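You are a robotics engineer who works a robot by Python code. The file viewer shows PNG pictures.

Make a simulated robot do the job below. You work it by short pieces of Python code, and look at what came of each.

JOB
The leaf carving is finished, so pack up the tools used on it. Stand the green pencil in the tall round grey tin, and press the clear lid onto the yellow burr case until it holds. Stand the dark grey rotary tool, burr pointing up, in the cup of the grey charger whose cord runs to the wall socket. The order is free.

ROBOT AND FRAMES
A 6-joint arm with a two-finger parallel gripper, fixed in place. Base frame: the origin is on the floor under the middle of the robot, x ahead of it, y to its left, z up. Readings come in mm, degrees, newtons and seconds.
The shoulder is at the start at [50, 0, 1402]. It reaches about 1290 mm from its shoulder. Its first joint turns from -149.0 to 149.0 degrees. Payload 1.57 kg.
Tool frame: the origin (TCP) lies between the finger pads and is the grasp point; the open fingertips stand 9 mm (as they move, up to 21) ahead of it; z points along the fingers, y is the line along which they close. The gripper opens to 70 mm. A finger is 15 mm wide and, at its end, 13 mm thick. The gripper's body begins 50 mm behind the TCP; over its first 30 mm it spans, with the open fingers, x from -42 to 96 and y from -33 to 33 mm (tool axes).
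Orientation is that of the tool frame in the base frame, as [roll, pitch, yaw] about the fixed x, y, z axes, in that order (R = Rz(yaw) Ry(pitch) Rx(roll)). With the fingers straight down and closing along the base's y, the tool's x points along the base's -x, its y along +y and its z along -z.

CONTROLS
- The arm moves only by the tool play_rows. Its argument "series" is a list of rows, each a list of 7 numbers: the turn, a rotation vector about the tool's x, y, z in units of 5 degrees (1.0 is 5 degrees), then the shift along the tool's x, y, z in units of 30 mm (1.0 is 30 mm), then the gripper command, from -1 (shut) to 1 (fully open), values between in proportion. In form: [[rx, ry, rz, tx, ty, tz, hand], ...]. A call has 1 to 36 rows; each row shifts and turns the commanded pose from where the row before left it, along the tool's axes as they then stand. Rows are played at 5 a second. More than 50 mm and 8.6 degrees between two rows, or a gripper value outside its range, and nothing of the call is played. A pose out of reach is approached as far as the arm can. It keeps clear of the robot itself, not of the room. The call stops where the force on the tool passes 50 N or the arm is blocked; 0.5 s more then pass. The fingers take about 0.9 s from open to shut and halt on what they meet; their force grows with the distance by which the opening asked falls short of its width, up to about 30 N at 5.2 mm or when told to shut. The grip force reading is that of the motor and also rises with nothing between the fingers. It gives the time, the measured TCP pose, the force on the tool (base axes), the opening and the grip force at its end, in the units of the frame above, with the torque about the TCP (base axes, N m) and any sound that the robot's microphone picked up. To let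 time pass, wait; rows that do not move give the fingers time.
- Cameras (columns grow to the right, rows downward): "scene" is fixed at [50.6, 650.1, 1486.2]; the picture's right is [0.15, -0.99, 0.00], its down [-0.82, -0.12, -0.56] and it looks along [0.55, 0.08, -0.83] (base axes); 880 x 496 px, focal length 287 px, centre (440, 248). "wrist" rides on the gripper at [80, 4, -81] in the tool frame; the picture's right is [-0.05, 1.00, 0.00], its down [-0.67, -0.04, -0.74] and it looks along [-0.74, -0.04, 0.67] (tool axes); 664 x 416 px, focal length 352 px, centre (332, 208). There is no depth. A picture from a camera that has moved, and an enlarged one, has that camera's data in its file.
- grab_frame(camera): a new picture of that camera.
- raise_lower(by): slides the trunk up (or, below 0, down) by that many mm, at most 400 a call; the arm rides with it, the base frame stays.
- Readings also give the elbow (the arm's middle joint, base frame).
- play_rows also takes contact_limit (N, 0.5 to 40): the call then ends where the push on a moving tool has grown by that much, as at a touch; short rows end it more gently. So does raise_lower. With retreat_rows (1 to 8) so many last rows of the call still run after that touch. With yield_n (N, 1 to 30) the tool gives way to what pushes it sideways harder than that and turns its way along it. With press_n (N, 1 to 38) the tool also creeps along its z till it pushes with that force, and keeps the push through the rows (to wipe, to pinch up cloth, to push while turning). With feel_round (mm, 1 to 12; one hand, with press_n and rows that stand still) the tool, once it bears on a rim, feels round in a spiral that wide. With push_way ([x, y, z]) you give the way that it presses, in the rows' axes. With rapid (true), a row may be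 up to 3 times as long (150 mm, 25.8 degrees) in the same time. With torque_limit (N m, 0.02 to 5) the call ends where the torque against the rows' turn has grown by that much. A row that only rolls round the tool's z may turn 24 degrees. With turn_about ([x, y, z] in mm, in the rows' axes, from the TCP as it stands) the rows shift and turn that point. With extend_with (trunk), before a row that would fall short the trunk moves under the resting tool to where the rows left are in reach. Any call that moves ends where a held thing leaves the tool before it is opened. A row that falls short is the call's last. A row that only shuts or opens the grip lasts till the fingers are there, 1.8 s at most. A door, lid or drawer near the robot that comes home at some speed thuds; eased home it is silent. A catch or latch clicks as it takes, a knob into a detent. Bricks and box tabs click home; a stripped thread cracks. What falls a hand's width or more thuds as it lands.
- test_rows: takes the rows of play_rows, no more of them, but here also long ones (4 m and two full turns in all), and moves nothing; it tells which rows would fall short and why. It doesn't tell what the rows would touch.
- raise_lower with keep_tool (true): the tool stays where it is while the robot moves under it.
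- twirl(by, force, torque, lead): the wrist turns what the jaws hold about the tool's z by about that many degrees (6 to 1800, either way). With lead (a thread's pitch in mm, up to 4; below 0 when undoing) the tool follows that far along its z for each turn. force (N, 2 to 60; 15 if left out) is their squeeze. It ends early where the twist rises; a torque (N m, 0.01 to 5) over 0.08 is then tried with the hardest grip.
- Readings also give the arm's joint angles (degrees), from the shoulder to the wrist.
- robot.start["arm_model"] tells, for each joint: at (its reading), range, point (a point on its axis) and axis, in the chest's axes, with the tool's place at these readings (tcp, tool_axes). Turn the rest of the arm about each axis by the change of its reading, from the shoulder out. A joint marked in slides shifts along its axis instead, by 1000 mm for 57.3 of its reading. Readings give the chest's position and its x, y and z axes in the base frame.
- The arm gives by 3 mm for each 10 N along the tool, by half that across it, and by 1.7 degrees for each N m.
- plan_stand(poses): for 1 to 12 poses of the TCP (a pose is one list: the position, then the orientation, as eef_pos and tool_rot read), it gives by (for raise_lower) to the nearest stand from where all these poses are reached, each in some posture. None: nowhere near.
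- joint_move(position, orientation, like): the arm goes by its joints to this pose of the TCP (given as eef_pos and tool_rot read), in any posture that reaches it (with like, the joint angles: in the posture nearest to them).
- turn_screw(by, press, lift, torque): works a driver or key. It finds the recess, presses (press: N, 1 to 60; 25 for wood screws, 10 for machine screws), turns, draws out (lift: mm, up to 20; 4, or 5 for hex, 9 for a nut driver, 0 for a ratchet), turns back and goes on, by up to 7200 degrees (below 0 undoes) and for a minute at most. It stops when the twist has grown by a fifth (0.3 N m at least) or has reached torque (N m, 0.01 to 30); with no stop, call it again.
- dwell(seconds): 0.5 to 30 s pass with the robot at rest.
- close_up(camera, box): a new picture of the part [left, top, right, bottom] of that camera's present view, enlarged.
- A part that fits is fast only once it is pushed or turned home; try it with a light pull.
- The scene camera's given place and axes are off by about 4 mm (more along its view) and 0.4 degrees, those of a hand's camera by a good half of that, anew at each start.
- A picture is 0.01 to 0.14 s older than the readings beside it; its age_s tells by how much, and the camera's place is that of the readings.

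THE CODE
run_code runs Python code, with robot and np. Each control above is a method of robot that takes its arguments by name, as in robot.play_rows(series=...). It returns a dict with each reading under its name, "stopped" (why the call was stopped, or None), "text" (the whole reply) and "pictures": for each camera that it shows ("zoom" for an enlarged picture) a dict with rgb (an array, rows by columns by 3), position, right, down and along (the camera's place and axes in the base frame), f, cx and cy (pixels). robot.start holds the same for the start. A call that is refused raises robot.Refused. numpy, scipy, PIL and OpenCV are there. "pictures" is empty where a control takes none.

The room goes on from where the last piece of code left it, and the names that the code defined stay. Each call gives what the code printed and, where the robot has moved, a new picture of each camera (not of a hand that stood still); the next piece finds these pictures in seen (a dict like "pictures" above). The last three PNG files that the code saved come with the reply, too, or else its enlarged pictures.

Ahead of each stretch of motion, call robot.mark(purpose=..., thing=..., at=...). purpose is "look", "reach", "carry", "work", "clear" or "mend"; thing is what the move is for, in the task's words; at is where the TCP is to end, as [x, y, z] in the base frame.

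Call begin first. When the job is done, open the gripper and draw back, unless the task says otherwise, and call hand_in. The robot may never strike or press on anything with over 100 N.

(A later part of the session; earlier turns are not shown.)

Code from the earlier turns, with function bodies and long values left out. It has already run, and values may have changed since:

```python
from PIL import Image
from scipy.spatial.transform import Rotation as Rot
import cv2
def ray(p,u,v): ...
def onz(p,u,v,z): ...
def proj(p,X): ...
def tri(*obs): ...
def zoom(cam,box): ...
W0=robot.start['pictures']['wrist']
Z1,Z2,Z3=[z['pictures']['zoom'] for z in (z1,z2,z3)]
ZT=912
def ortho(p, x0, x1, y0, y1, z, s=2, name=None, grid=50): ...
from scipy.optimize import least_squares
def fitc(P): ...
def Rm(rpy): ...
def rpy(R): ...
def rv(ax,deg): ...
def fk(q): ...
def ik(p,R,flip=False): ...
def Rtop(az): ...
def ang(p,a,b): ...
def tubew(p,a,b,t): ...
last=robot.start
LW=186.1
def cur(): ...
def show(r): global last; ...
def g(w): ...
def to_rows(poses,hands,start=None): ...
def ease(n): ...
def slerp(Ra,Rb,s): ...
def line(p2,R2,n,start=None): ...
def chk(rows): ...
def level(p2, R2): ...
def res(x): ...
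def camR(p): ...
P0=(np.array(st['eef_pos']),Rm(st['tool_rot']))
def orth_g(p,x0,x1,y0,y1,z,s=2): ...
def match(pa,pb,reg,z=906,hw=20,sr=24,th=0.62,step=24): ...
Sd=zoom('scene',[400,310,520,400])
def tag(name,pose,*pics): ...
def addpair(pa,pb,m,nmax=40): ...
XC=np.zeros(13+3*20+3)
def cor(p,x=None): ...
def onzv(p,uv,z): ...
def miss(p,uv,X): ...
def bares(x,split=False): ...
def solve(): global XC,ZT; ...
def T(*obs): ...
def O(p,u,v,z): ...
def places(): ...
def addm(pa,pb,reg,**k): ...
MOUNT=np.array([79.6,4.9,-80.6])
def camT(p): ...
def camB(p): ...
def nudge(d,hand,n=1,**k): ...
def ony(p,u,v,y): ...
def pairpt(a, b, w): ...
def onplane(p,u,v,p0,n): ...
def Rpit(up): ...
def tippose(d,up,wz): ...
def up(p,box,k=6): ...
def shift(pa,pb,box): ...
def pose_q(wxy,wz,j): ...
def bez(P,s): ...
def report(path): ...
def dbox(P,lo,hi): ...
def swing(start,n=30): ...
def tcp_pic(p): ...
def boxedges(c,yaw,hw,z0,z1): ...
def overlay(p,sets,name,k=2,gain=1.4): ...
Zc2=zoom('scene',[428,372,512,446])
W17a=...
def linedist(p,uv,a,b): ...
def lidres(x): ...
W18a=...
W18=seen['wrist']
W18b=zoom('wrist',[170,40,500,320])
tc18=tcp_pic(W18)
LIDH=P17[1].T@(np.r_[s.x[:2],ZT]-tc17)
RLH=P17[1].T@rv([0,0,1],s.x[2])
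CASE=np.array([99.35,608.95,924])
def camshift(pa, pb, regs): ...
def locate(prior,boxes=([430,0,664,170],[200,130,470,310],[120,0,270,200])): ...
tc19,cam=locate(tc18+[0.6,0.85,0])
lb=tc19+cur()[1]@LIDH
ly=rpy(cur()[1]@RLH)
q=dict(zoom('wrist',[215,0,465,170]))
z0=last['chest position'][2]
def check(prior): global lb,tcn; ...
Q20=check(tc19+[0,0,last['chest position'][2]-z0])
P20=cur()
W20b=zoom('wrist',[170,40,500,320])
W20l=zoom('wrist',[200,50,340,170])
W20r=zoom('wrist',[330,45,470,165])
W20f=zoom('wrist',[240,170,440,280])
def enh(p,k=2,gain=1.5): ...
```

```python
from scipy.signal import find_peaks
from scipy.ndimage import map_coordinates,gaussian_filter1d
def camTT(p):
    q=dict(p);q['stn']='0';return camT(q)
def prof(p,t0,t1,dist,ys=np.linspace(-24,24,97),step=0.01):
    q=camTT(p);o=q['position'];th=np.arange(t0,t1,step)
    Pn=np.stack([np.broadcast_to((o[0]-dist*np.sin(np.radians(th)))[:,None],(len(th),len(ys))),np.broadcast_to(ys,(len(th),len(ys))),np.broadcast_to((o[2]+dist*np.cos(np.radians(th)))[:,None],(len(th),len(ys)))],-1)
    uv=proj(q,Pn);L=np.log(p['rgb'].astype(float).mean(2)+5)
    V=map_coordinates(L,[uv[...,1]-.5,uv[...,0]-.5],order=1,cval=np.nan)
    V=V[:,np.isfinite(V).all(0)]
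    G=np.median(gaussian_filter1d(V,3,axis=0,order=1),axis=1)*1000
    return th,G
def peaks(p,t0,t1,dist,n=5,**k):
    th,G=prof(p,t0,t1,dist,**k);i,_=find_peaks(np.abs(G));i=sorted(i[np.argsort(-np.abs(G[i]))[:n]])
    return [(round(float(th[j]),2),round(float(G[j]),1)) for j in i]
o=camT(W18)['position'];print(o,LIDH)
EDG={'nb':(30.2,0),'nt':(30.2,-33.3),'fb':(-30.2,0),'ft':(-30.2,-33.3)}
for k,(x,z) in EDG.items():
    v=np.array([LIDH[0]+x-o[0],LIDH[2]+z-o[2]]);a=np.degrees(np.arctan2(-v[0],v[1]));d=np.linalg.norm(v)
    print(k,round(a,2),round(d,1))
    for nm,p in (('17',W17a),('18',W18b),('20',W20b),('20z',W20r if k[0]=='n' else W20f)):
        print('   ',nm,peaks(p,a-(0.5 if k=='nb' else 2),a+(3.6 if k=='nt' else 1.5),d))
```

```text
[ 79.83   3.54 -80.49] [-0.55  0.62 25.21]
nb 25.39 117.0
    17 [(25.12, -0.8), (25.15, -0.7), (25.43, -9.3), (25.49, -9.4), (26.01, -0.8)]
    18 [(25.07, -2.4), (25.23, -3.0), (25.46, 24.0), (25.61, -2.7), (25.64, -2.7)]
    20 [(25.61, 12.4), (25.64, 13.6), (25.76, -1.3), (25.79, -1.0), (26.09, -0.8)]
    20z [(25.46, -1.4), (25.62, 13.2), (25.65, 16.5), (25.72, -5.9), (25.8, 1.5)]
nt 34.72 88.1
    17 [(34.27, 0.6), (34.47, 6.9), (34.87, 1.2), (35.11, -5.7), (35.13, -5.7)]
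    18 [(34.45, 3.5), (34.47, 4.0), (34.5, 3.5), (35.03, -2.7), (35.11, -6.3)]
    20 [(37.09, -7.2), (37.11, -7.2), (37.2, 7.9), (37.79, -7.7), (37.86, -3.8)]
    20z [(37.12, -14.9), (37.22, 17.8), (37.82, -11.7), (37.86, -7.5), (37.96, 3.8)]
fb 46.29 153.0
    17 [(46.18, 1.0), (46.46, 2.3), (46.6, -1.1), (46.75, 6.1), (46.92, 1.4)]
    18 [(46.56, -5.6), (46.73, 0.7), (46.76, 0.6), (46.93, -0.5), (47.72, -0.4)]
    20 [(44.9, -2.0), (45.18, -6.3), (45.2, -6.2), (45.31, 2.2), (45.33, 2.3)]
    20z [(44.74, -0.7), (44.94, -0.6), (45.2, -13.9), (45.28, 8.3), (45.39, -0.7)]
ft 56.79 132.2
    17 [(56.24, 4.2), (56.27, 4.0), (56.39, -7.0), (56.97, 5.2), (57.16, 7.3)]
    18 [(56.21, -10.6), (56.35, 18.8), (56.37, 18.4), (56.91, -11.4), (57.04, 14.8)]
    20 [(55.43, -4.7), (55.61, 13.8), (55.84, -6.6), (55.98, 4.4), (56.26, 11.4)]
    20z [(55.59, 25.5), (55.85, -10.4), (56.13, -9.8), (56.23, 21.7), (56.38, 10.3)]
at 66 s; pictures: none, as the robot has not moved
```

```python
E0={k:np.array([LIDH[0]+x,0,LIDH[2]+z]) for k,(x,z) in EDG.items()}
angle=lambda P:np.degrees(np.arctan2(o[0]-P[0],P[2]-o[2]))
def fitlid(dl):
    def r(x): return [angle(rv([0,1,0],x[2])@E0[k]+[x[0],0,x[1]])-angle(E0[k])-v for k,v in dl.items()]
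    s=least_squares(r,[0,0,1.]);print(s.x,s.fun,'sd',np.sqrt(np.diag(np.linalg.inv(s.jac.T@s.jac)))*0.02)
    Rr=rv([0,1,0],s.x[2]);return Rr@LIDH+[s.x[0],0,s.x[1]],Rr@RLH
LIDH2,RLH2=fitlid(dict(nb=0.18,nt=2.72,fb=-1.37,ft=-0.77));print(LIDH2,rpy(P20[1]@RLH2))
RC=rv([0,0,1],28.4)
def incase(P): return RC.T@(np.array(P)-[CASE[0],CASE[1],0])
for sx in (-30.2,0,30.2): print('lid edge',sx,incase(tcn+P20[1]@(LIDH2+RLH2@[sx,0,0])))
def orthocase(p,z,name,s=13,h=38,gain=1.3):
    us=np.arange(h,-h,-1/s);U,V=np.meshgrid(us,us,indexing='ij')
    Pw=np.stack([U,V,np.full_like(U,z)],-1)@RC.T+[CASE[0],CASE[1],0];uv=proj(p,Pw).astype(np.float32)
    im=cv2.remap(np.clip(p['rgb']*gain,0,255).astype(np.uint8),uv[...,0]-.5,uv[...,1]-.5,cv2.INTER_CUBIC)
    for a in (-33,-30.2,-28.3,28.3,30.2,33):
        for b in range(-32,33,4):
            for (i,j) in ((a,b),(b,a)): cv2.circle(im,(int(round((h-j)*s)),int(round((h-i)*s))),1,(255,0,0),-1)
    Image.fromarray(im).save(name)
orthocase(cor(Zc2),943,'a.png');orthocase(cor(Zc2),913,'b.png')
q=dict(W20b);q.update({k:Q20[0][k] for k in ('position','right','down','along')});orthocase(Q20[0],943.3,'c.png')
```

```text
[-1.35 -0.14  6.79] [-0.  0.  0. -0.] sd [0.08 0.1  0.05]
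[ 1.09  0.62 24.95] [ 0.01  6.69 28.46]
lid edge -30.2 [-31.38  -0.08 946.82]
lid edge 0 [ -1.39  -0.05 943.29]
lid edge 30.2 [ 28.6   -0.02 939.77]
at 66 s; pictures: a.png, b.png, c.png
```

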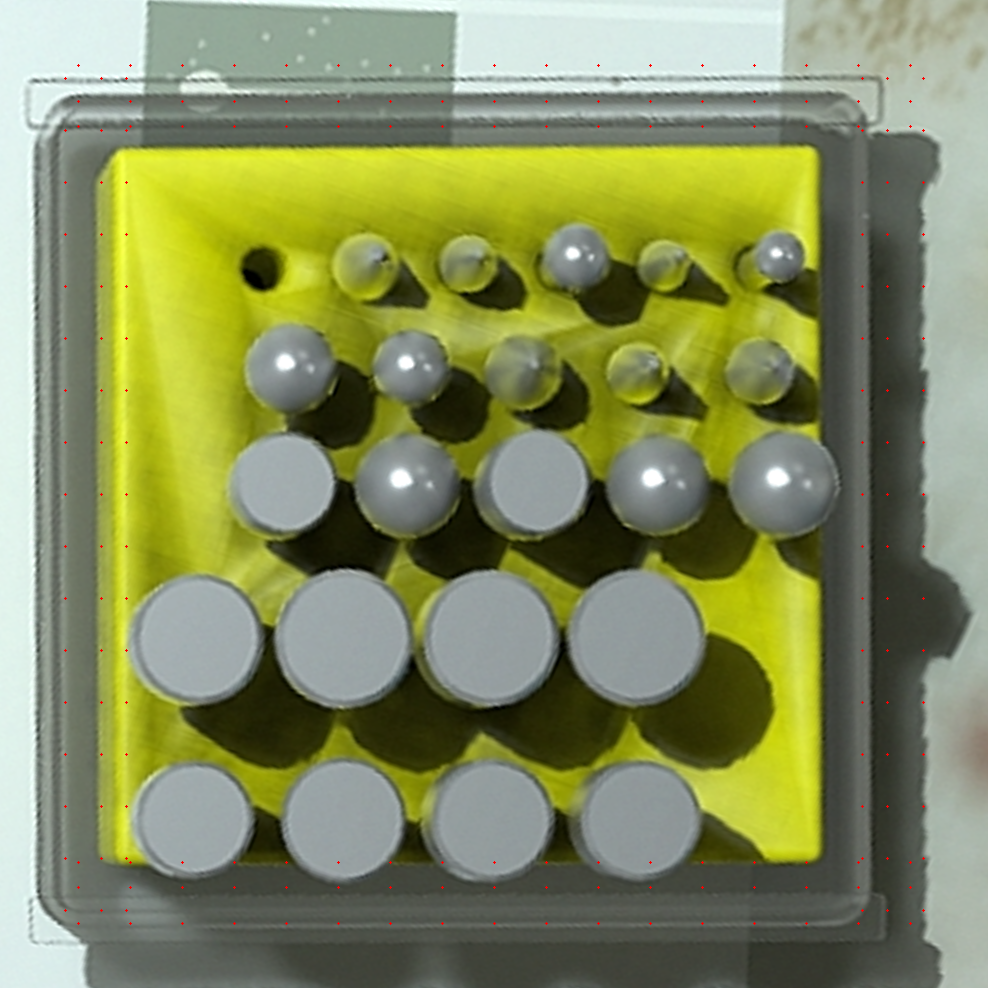

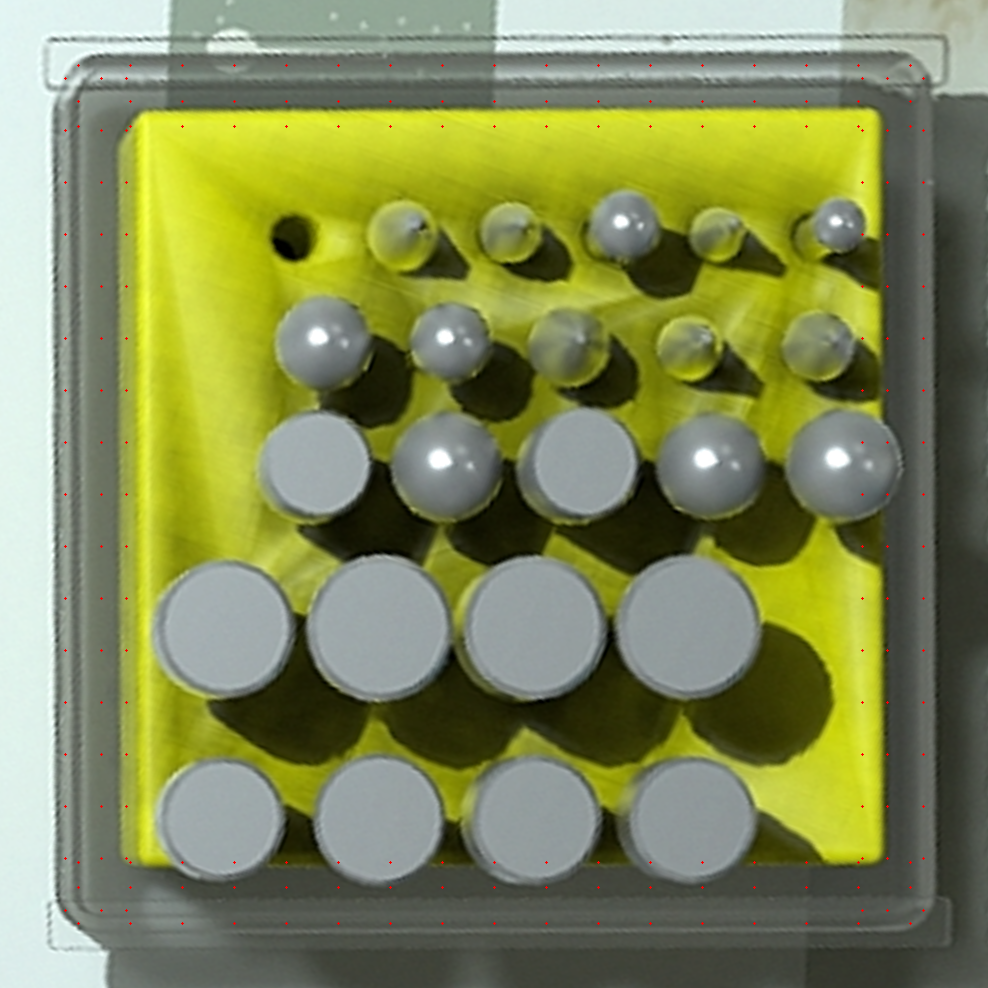

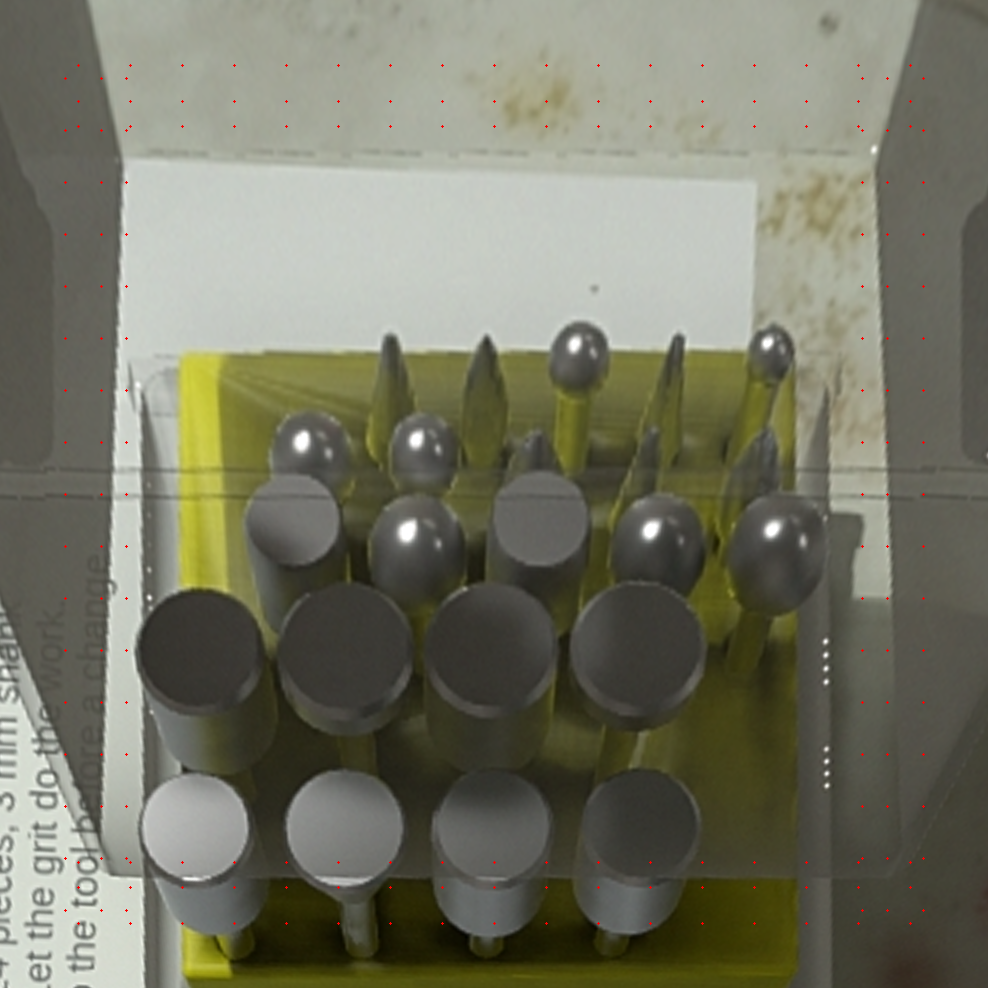

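```python
HW=30.7
LH=LIDH2+RLH2@[0.6,-0.35,0];RL=RLH2
def lidpose(u,v):
    R=RC@RL.T;p=np.array([CASE[0],CASE[1],0])+RC@[u,v,0]-R@LH;return p,R
p,R=lidpose(-1.5,0);start=(tcn,P20[1]);p[2]=(tcn-LW*P20[1][:,2])[2]+LW*R[2,2]
print(p,rpy(R),'lid bottom',p+R@LH)
rows=to_rows(line(p,R,5,start),-1,start);chk(rows)
robot.mark(purpose='mend',thing='clear lid',at=[float(v) for v in p])
show(robot.play_rows(series=rows))
def check(prior):
    global tcn,lb,cam
    tcn,cam=locate(prior,boxes=([450,0,664,200],[200,150,470,310],[100,0,230,200]));lb=tcn+cur()[1]@LH;ly=rpy(cur()[1]@RL);print('lid in case frame',incase(lb),'rpy',ly)
    f=zoom('wrist',[170,40,500,320])
    print('nb',peaks(f,25,26.3,117,2),'nt',peaks(f,34,40,88,4),'fb',peaks(f,44,47,153,2),'ft',peaks(f,55,57.5,132,3))
    q=dict(zoom('wrist',[190,0,480,230]));q.update(cam)
    overlay(q,[(boxedges(lb,ly[2],29.7,923.9,924),(255,0,0)),(boxedges(CASE,28.4,28.3,923.9,924),(0,80,255))],'a.png',gain=1.5)
    orthocase(q,lb[2],'b.png');orthocase(q,924,'c.png')
    return q
Q21=check(p)
```

```text
[ 95.95 606.9  969.56] [-179.8     6.79 -151.66] lid bottom [ 98.03 608.24 944.65]
max step 1.981642366417975 1.1443458542151919 5
clock: 67.9
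eef_pos: [98.2, 608.4, 970.5]
tool_rot: [179.9, 6.9, -151.8]
ft_force: [-0.6, -0.3, 0.3]
torque: [-0.04, 0.02, 0.01]
gripper_width: 61.5
grasp_force: 29.6
joint angles: [-87.4, 0.0, 3.5, 3.3, -5.8, -86.5, 59.2]
elbow: [72.2, 497.6, 1157.1]
joints allow a turn about the tool's z of: [110.0, -230.0]
trunk travel left (down, up): [-650.0, 320.0]
chest position: [0.2, 0.7, 1155.6]
chest axes: [[1.0, 0.0, 0.0001], [0.0, 1.0, -0.0001], [-0.0001, 0.0001, 1.0]]
matches 226 rms 0.11
lid in case frame [ -1.07   0.45 944.17] rpy [ 0.3  -0.11 28.29]
nb [(25.64, 10.5), (26.02, -2.2)] nt [(37.22, 9.6), (37.79, -7.4), (37.95, 6.9), (37.97, 6.9)] fb [(45.19, -6.0), (45.32, 2.2)] ft [(55.6, 15.1), (55.82, -7.0), (56.25, 11.5)]
at 68 s; pictures: scene, wrist, a.png, b.png, c.png
```

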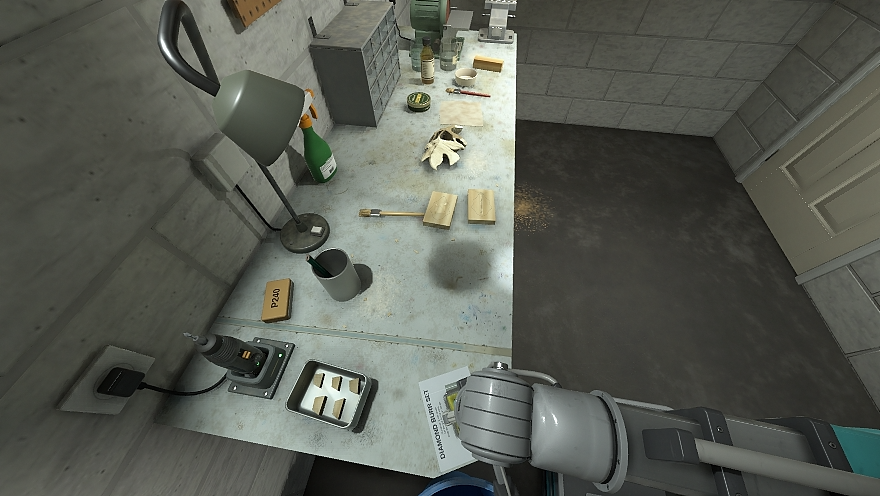

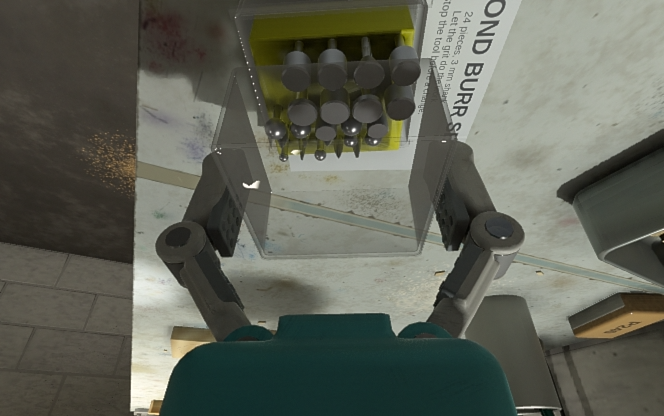

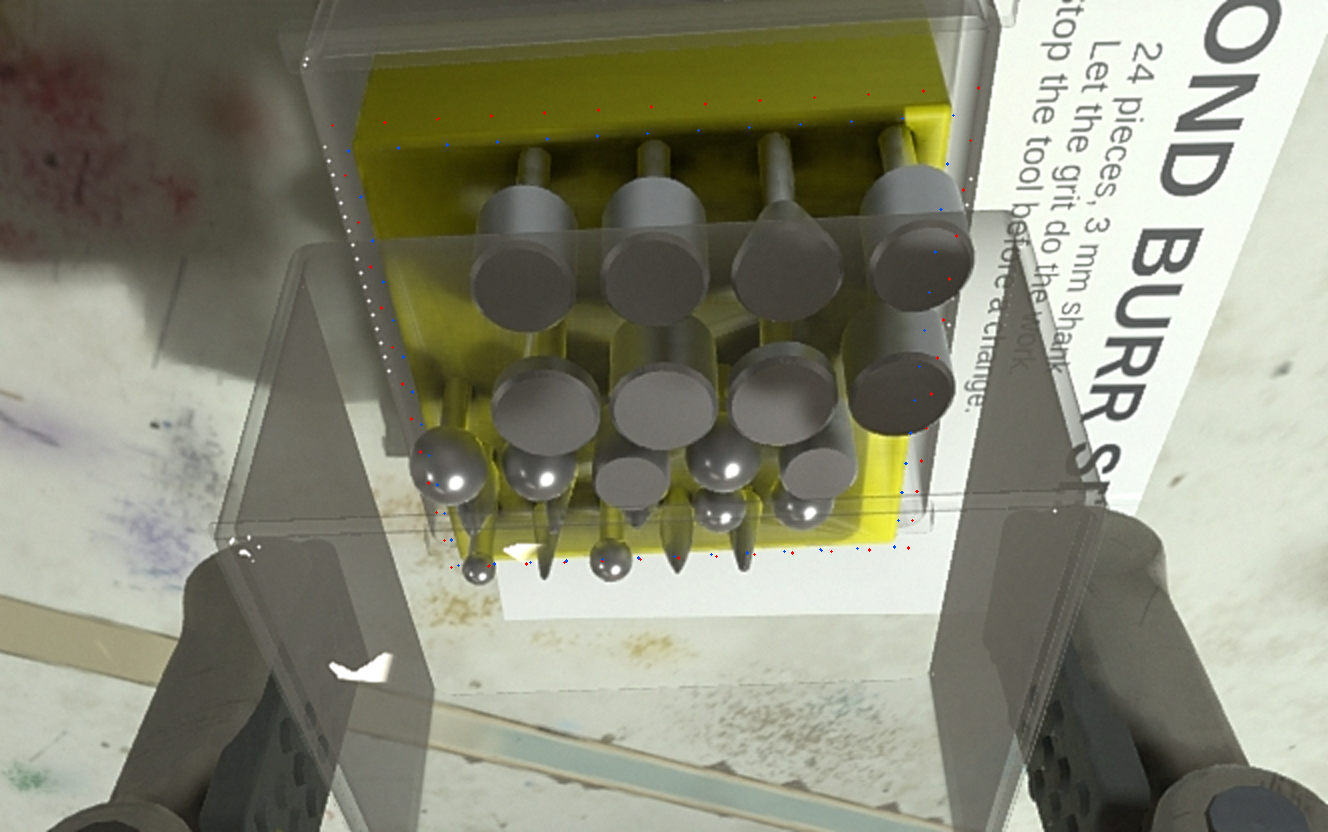

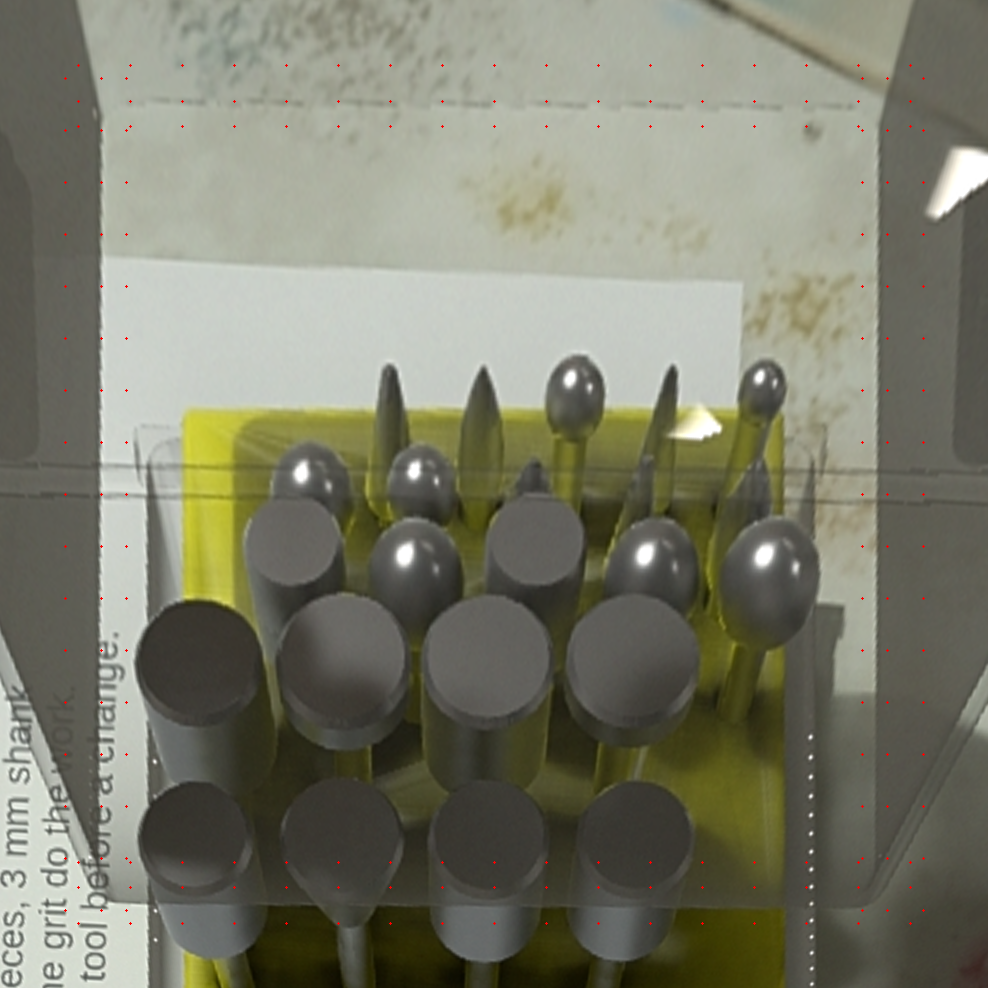

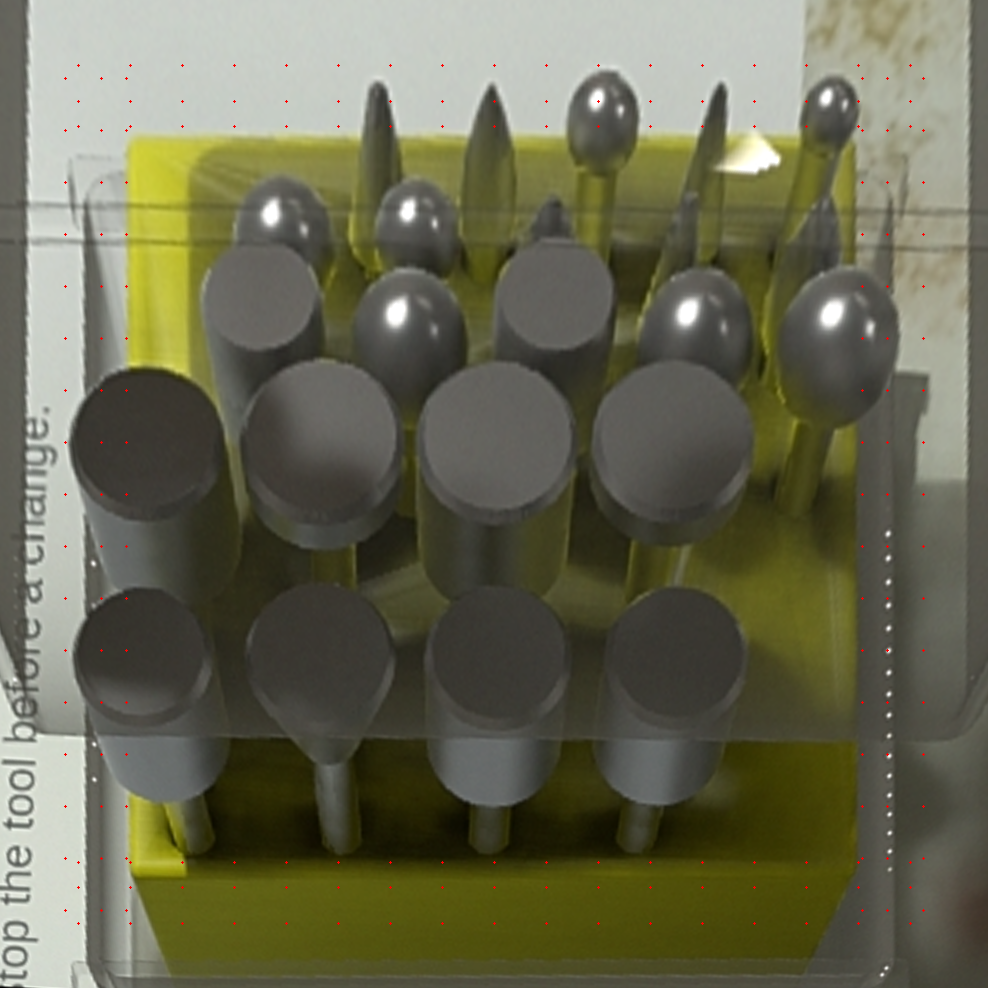

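```python
Zc3=zoom('scene',[428,372,512,446])
print('case corner shift px',shift(Zc2,Zc3,(268,140,320,200)))
robot.mark(purpose='work',thing='clear lid onto the yellow burr case',at=[97,608,938])
z0=last['chest position'][2]
show(robot.raise_lower(by=-18,contact_limit=3.5))
Q22=check(tcn+[0,0,last['chest position'][2]-z0])
```

```text
case corner shift px (array([1. , 2.5]), 0.63)
clock: 68.9
eef_pos: [96.0, 606.9, 967.5]
tool_rot: [180.0, 6.9, -151.8]
ft_force: [-1.1, 0.0, 0.4]
torque: [0.01, -0.01, 0.0]
gripper_width: 61.5
grasp_force: 29.3
joint angles: [-87.4, 0.0, 3.5, 3.3, -5.8, -86.5, 59.2]
elbow: [73.4, 498.7, 1154.1]
trunk travel left (down, up): [-648.0, 322.0]
chest position: [-0.7, -0.2, 1152.5]
chest axes: [[1.0, 0.0, 0.0001], [0.0, 1.0, 0.0], [-0.0001, 0.0, 1.0]]
stopped: the force on the tool changed by as much as was asked; the commanded pose is now the measured one
matches 215 rms 0.12
lid in case frame [ -1.32   1.16 942.45] rpy [ 0.2  -0.11 28.28]
nb [(25.71, 12.6), (25.73, 12.7)] nt [(37.96, 7.6), (37.99, 8.8), (38.69, 6.2), (38.74, 6.1)] fb [(44.83, -5.6), (44.85, -5.3)] ft [(55.37, 14.3), (56.01, 11.2), (56.15, 6.7)]
at 69 s; pictures: scene, wrist, a.png, b.png, c.png
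```

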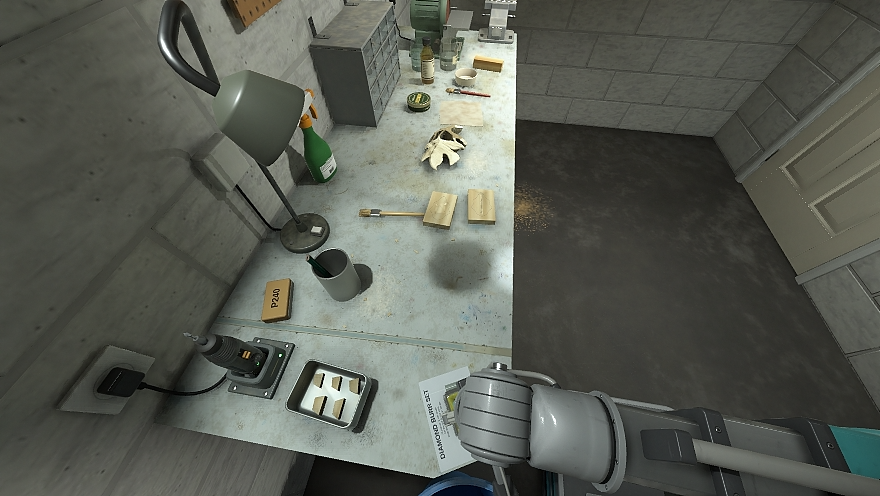

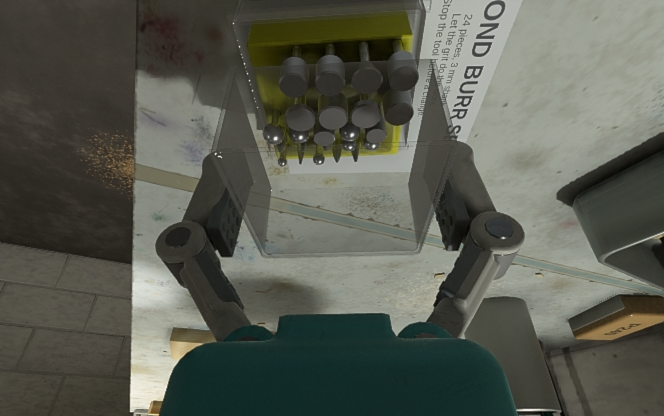

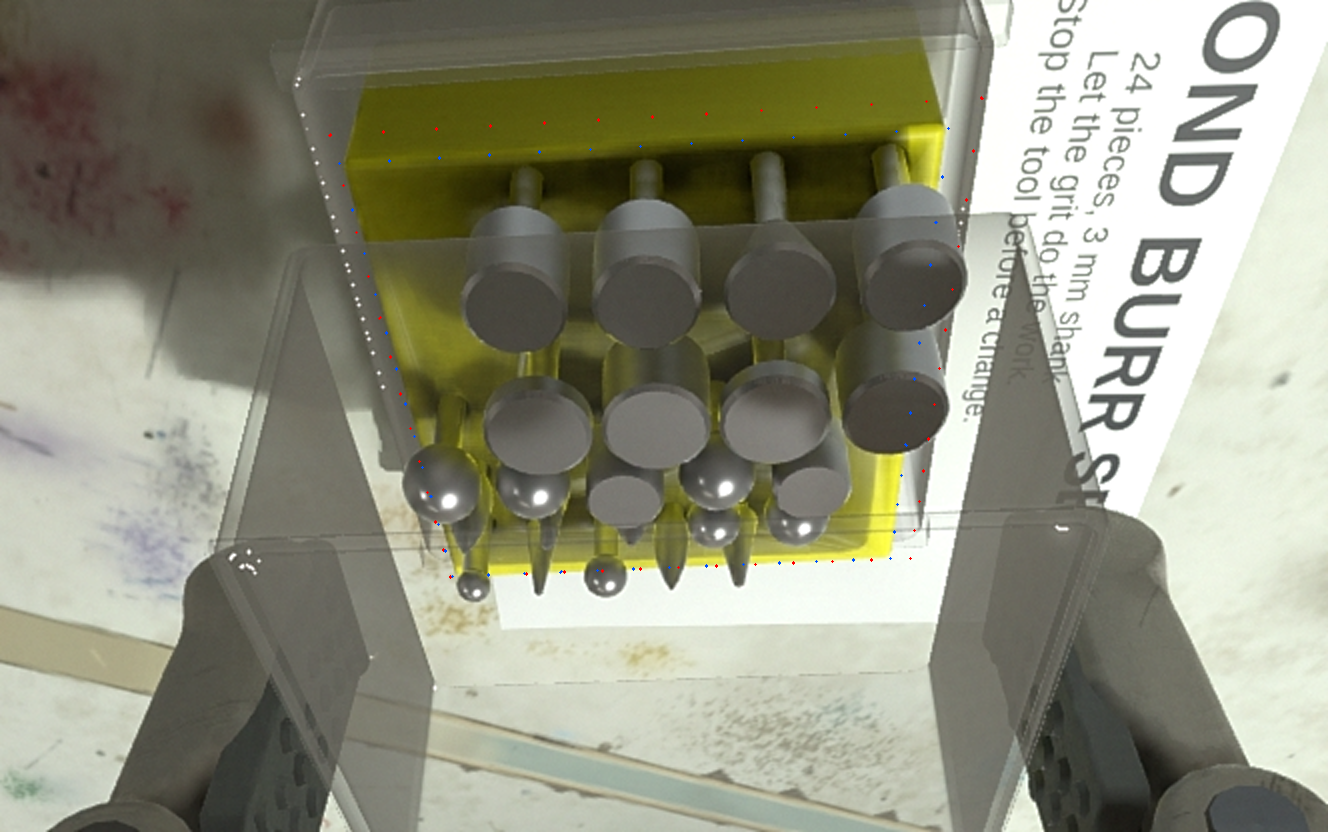

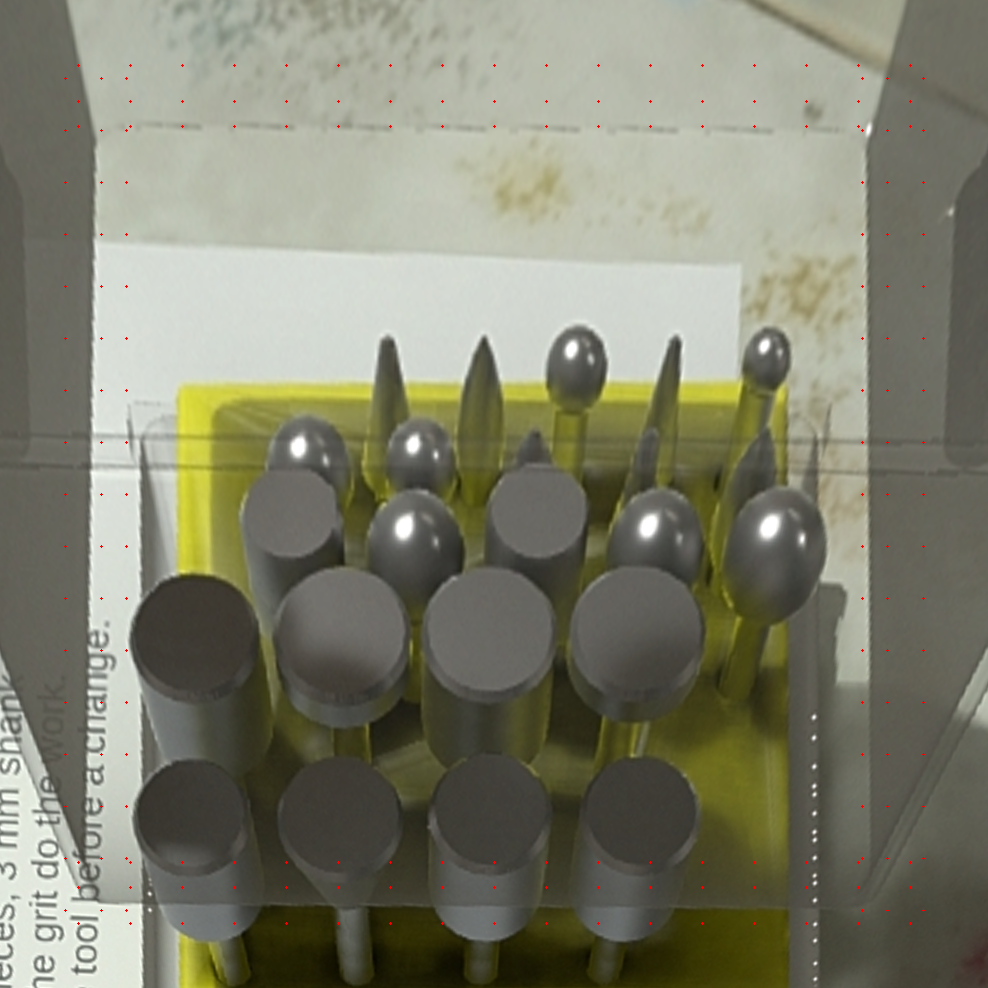

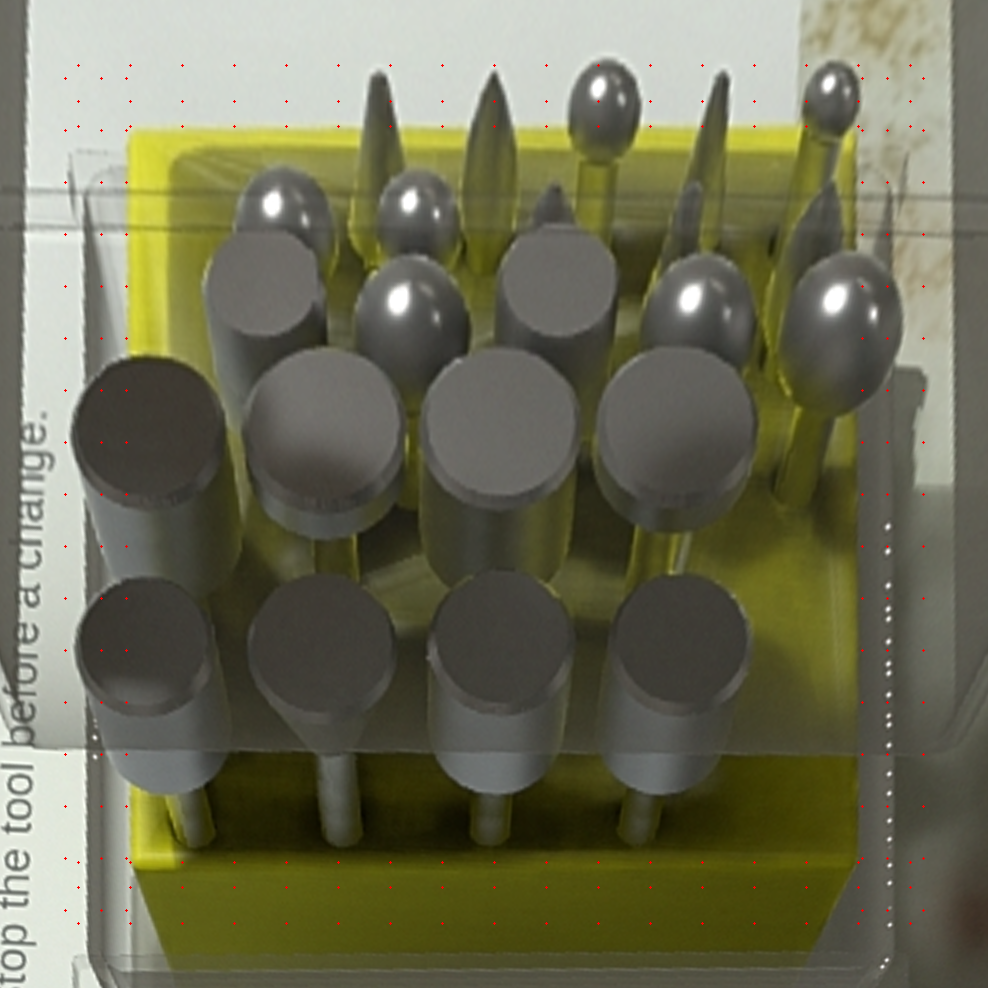

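```python
Zc4=zoom('scene',[428,372,512,446])
print('case corner shift px',shift(Zc2,Zc4,(268,140,320,200)),shift(Zc2,Zc3,(268,140,320,200)))
LIDH3,RLH3=fitlid(dict(nb=25.72-25.46,nt=37.98-34.48,fb=44.84-46.56,ft=55.37-56.36-0.02))
LH=LIDH3+RLH3@[0.6,-0.35,0];RL=RLH3
print(rpy(cur()[1]@RL))
for sx in (-30.7,0,30.7): print('lid edge',sx,incase(tcn+cur()[1]@(LH+RL@[sx,0,0])))
def block(q,z=923.5):
    # edges of the yellow top in the case frame, from the picture
    def samp(U,V):
        Pw=np.stack([U,V,np.full_like(U,z)],-1)@RC.T+[CASE[0],CASE[1],0];uv=proj(q,Pw)
        return [map_coordinates(q['rgb'][...,c].astype(float),[uv[...,1]-.5,uv[...,0]-.5],order=1) for c in range(3)]
    t=np.arange(25.5,31.5,0.02);out={}
    for nm,sg,ax,rng in (('v+ far',1,1,(20,26)),('v+ near',1,1,(-27,-24.5)),('v- near',-1,1,(-27,-22)),('v- mid',-1,1,(-10,0)),('u+ L',1,0,(14,25)),('u+ R',1,0,(-22,-19.5))):
        A,B=np.meshgrid(sg*t,np.linspace(*rng,15),indexing='ij');r_,g_,b_=samp(*((A,B) if ax==0 else (B,A)))
        y=((g_-b_)/(g_+b_+1)).mean(1);out[nm]=round(float(sg*t[np.argmin(gaussian_filter1d(y,5,order=1))]),2)
    return out
for q in (cor(W18a),Q20[0],Q21,Q22): print(block(q))
```

```text
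case corner shift px (array([0.38, 0.12]), 0.5) (array([1. , 2.5]), 0.63)
[-1.69 -0.2   8.64] [ 0.01 -0.01 -0.02  0.02] sd [0.08 0.1  0.05]
[ 0.2   1.74 28.28]
lid edge -30.7 [-32.49   1.23 943.46]
lid edge 0 [ -1.8    1.16 942.52]
lid edge 30.7 [ 28.88   1.1  941.59]
{'v+ far': 28.22, 'v+ near': 28.18, 'v- near': -28.12, 'v- mid': -28.12, 'u+ L': 28.6, 'u+ R': 28.66}
{'v+ far': 28.14, 'v+ near': 27.88, 'v- near': -28.22, 'v- mid': -28.16, 'u+ L': 27.92, 'u+ R': 28.14}
{'v+ far': 28.28, 'v+ near': 28.12, 'v- near': -27.92, 'v- mid': -27.94, 'u+ L': 27.9, 'u+ R': 28.14}
{'v+ far': 28.26, 'v+ near': 28.04, 'v- near': -28.02, 'v- mid': -28.04, 'u+ L': 28.52, 'u+ R': 28.64}
at 69 s; pictures: 193_zoom.png
```

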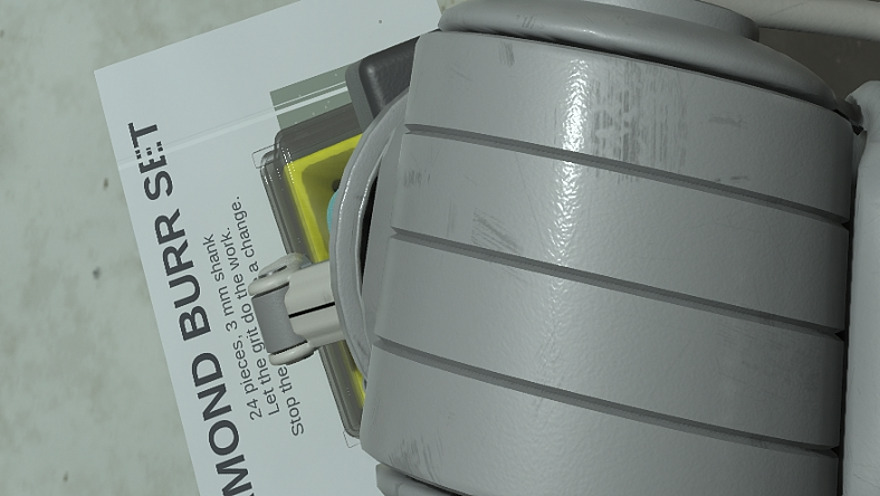

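```python
def golid(u,v,n=2):
    Rn=cur()[1];p,R=lidpose(u,v);start=(tcn,Rn);p[2]=(tcn-LW*Rn[:,2])[2]+LW*R[2,2]
    rows=to_rows(line(p,R,n,start),-1,start);chk(rows);show(robot.play_rows(series=rows));return p
robot.mark(purpose='mend',thing='clear lid',at=[95,606,968])
p=golid(-2.7,0)
Q23=check(p);print(block(Q23))
```

```text
max step 0.8771672884177768 1.0669813114143833 2
clock: 69.7
eef_pos: [94.9, 606.9, 969.0]
tool_rot: [-180.0, 8.3, -151.7]
ft_force: [0.4, -0.1, -0.3]
torque: [-0.01, -0.02, 0.05]
gripper_width: 61.5
grasp_force: 30.0
joint angles: [-87.9, 0.0, 3.4, 3.2, -7.3, -85.9, 59.9]
elbow: [68.1, 492.8, 1154.0]
joints allow a turn about the tool's z of: [110.0, -230.0]
trunk travel left (down, up): [-648.0, 322.0]
chest position: [-1.2, -0.4, 1153.9]
chest axes: [[1.0, 0.0, 0.0001], [0.0, 1.0, -0.0001], [-0.0001, 0.0001, 1.0]]
matches 219 rms 0.05
lid in case frame [ -1.97  -0.43 944.05] rpy [ 0.2   0.34 28.38]
nb [(25.74, 6.6), (25.76, 6.9)] nt [(37.99, 9.8), (38.54, -6.0), (38.56, -6.0), (38.7, 12.1)] fb [(44.83, -6.3), (44.85, -6.0)] ft [(55.38, 15.1), (55.61, -6.8), (56.0, 10.9)]
{'v+ far': 28.04, 'v+ near': 27.74, 'v- near': -28.46, 'v- mid': -28.42, 'u+ L': 28.78, 'u+ R': 28.92}
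at 70 s; pictures: scene, wrist, a.png, b.png, c.png
```

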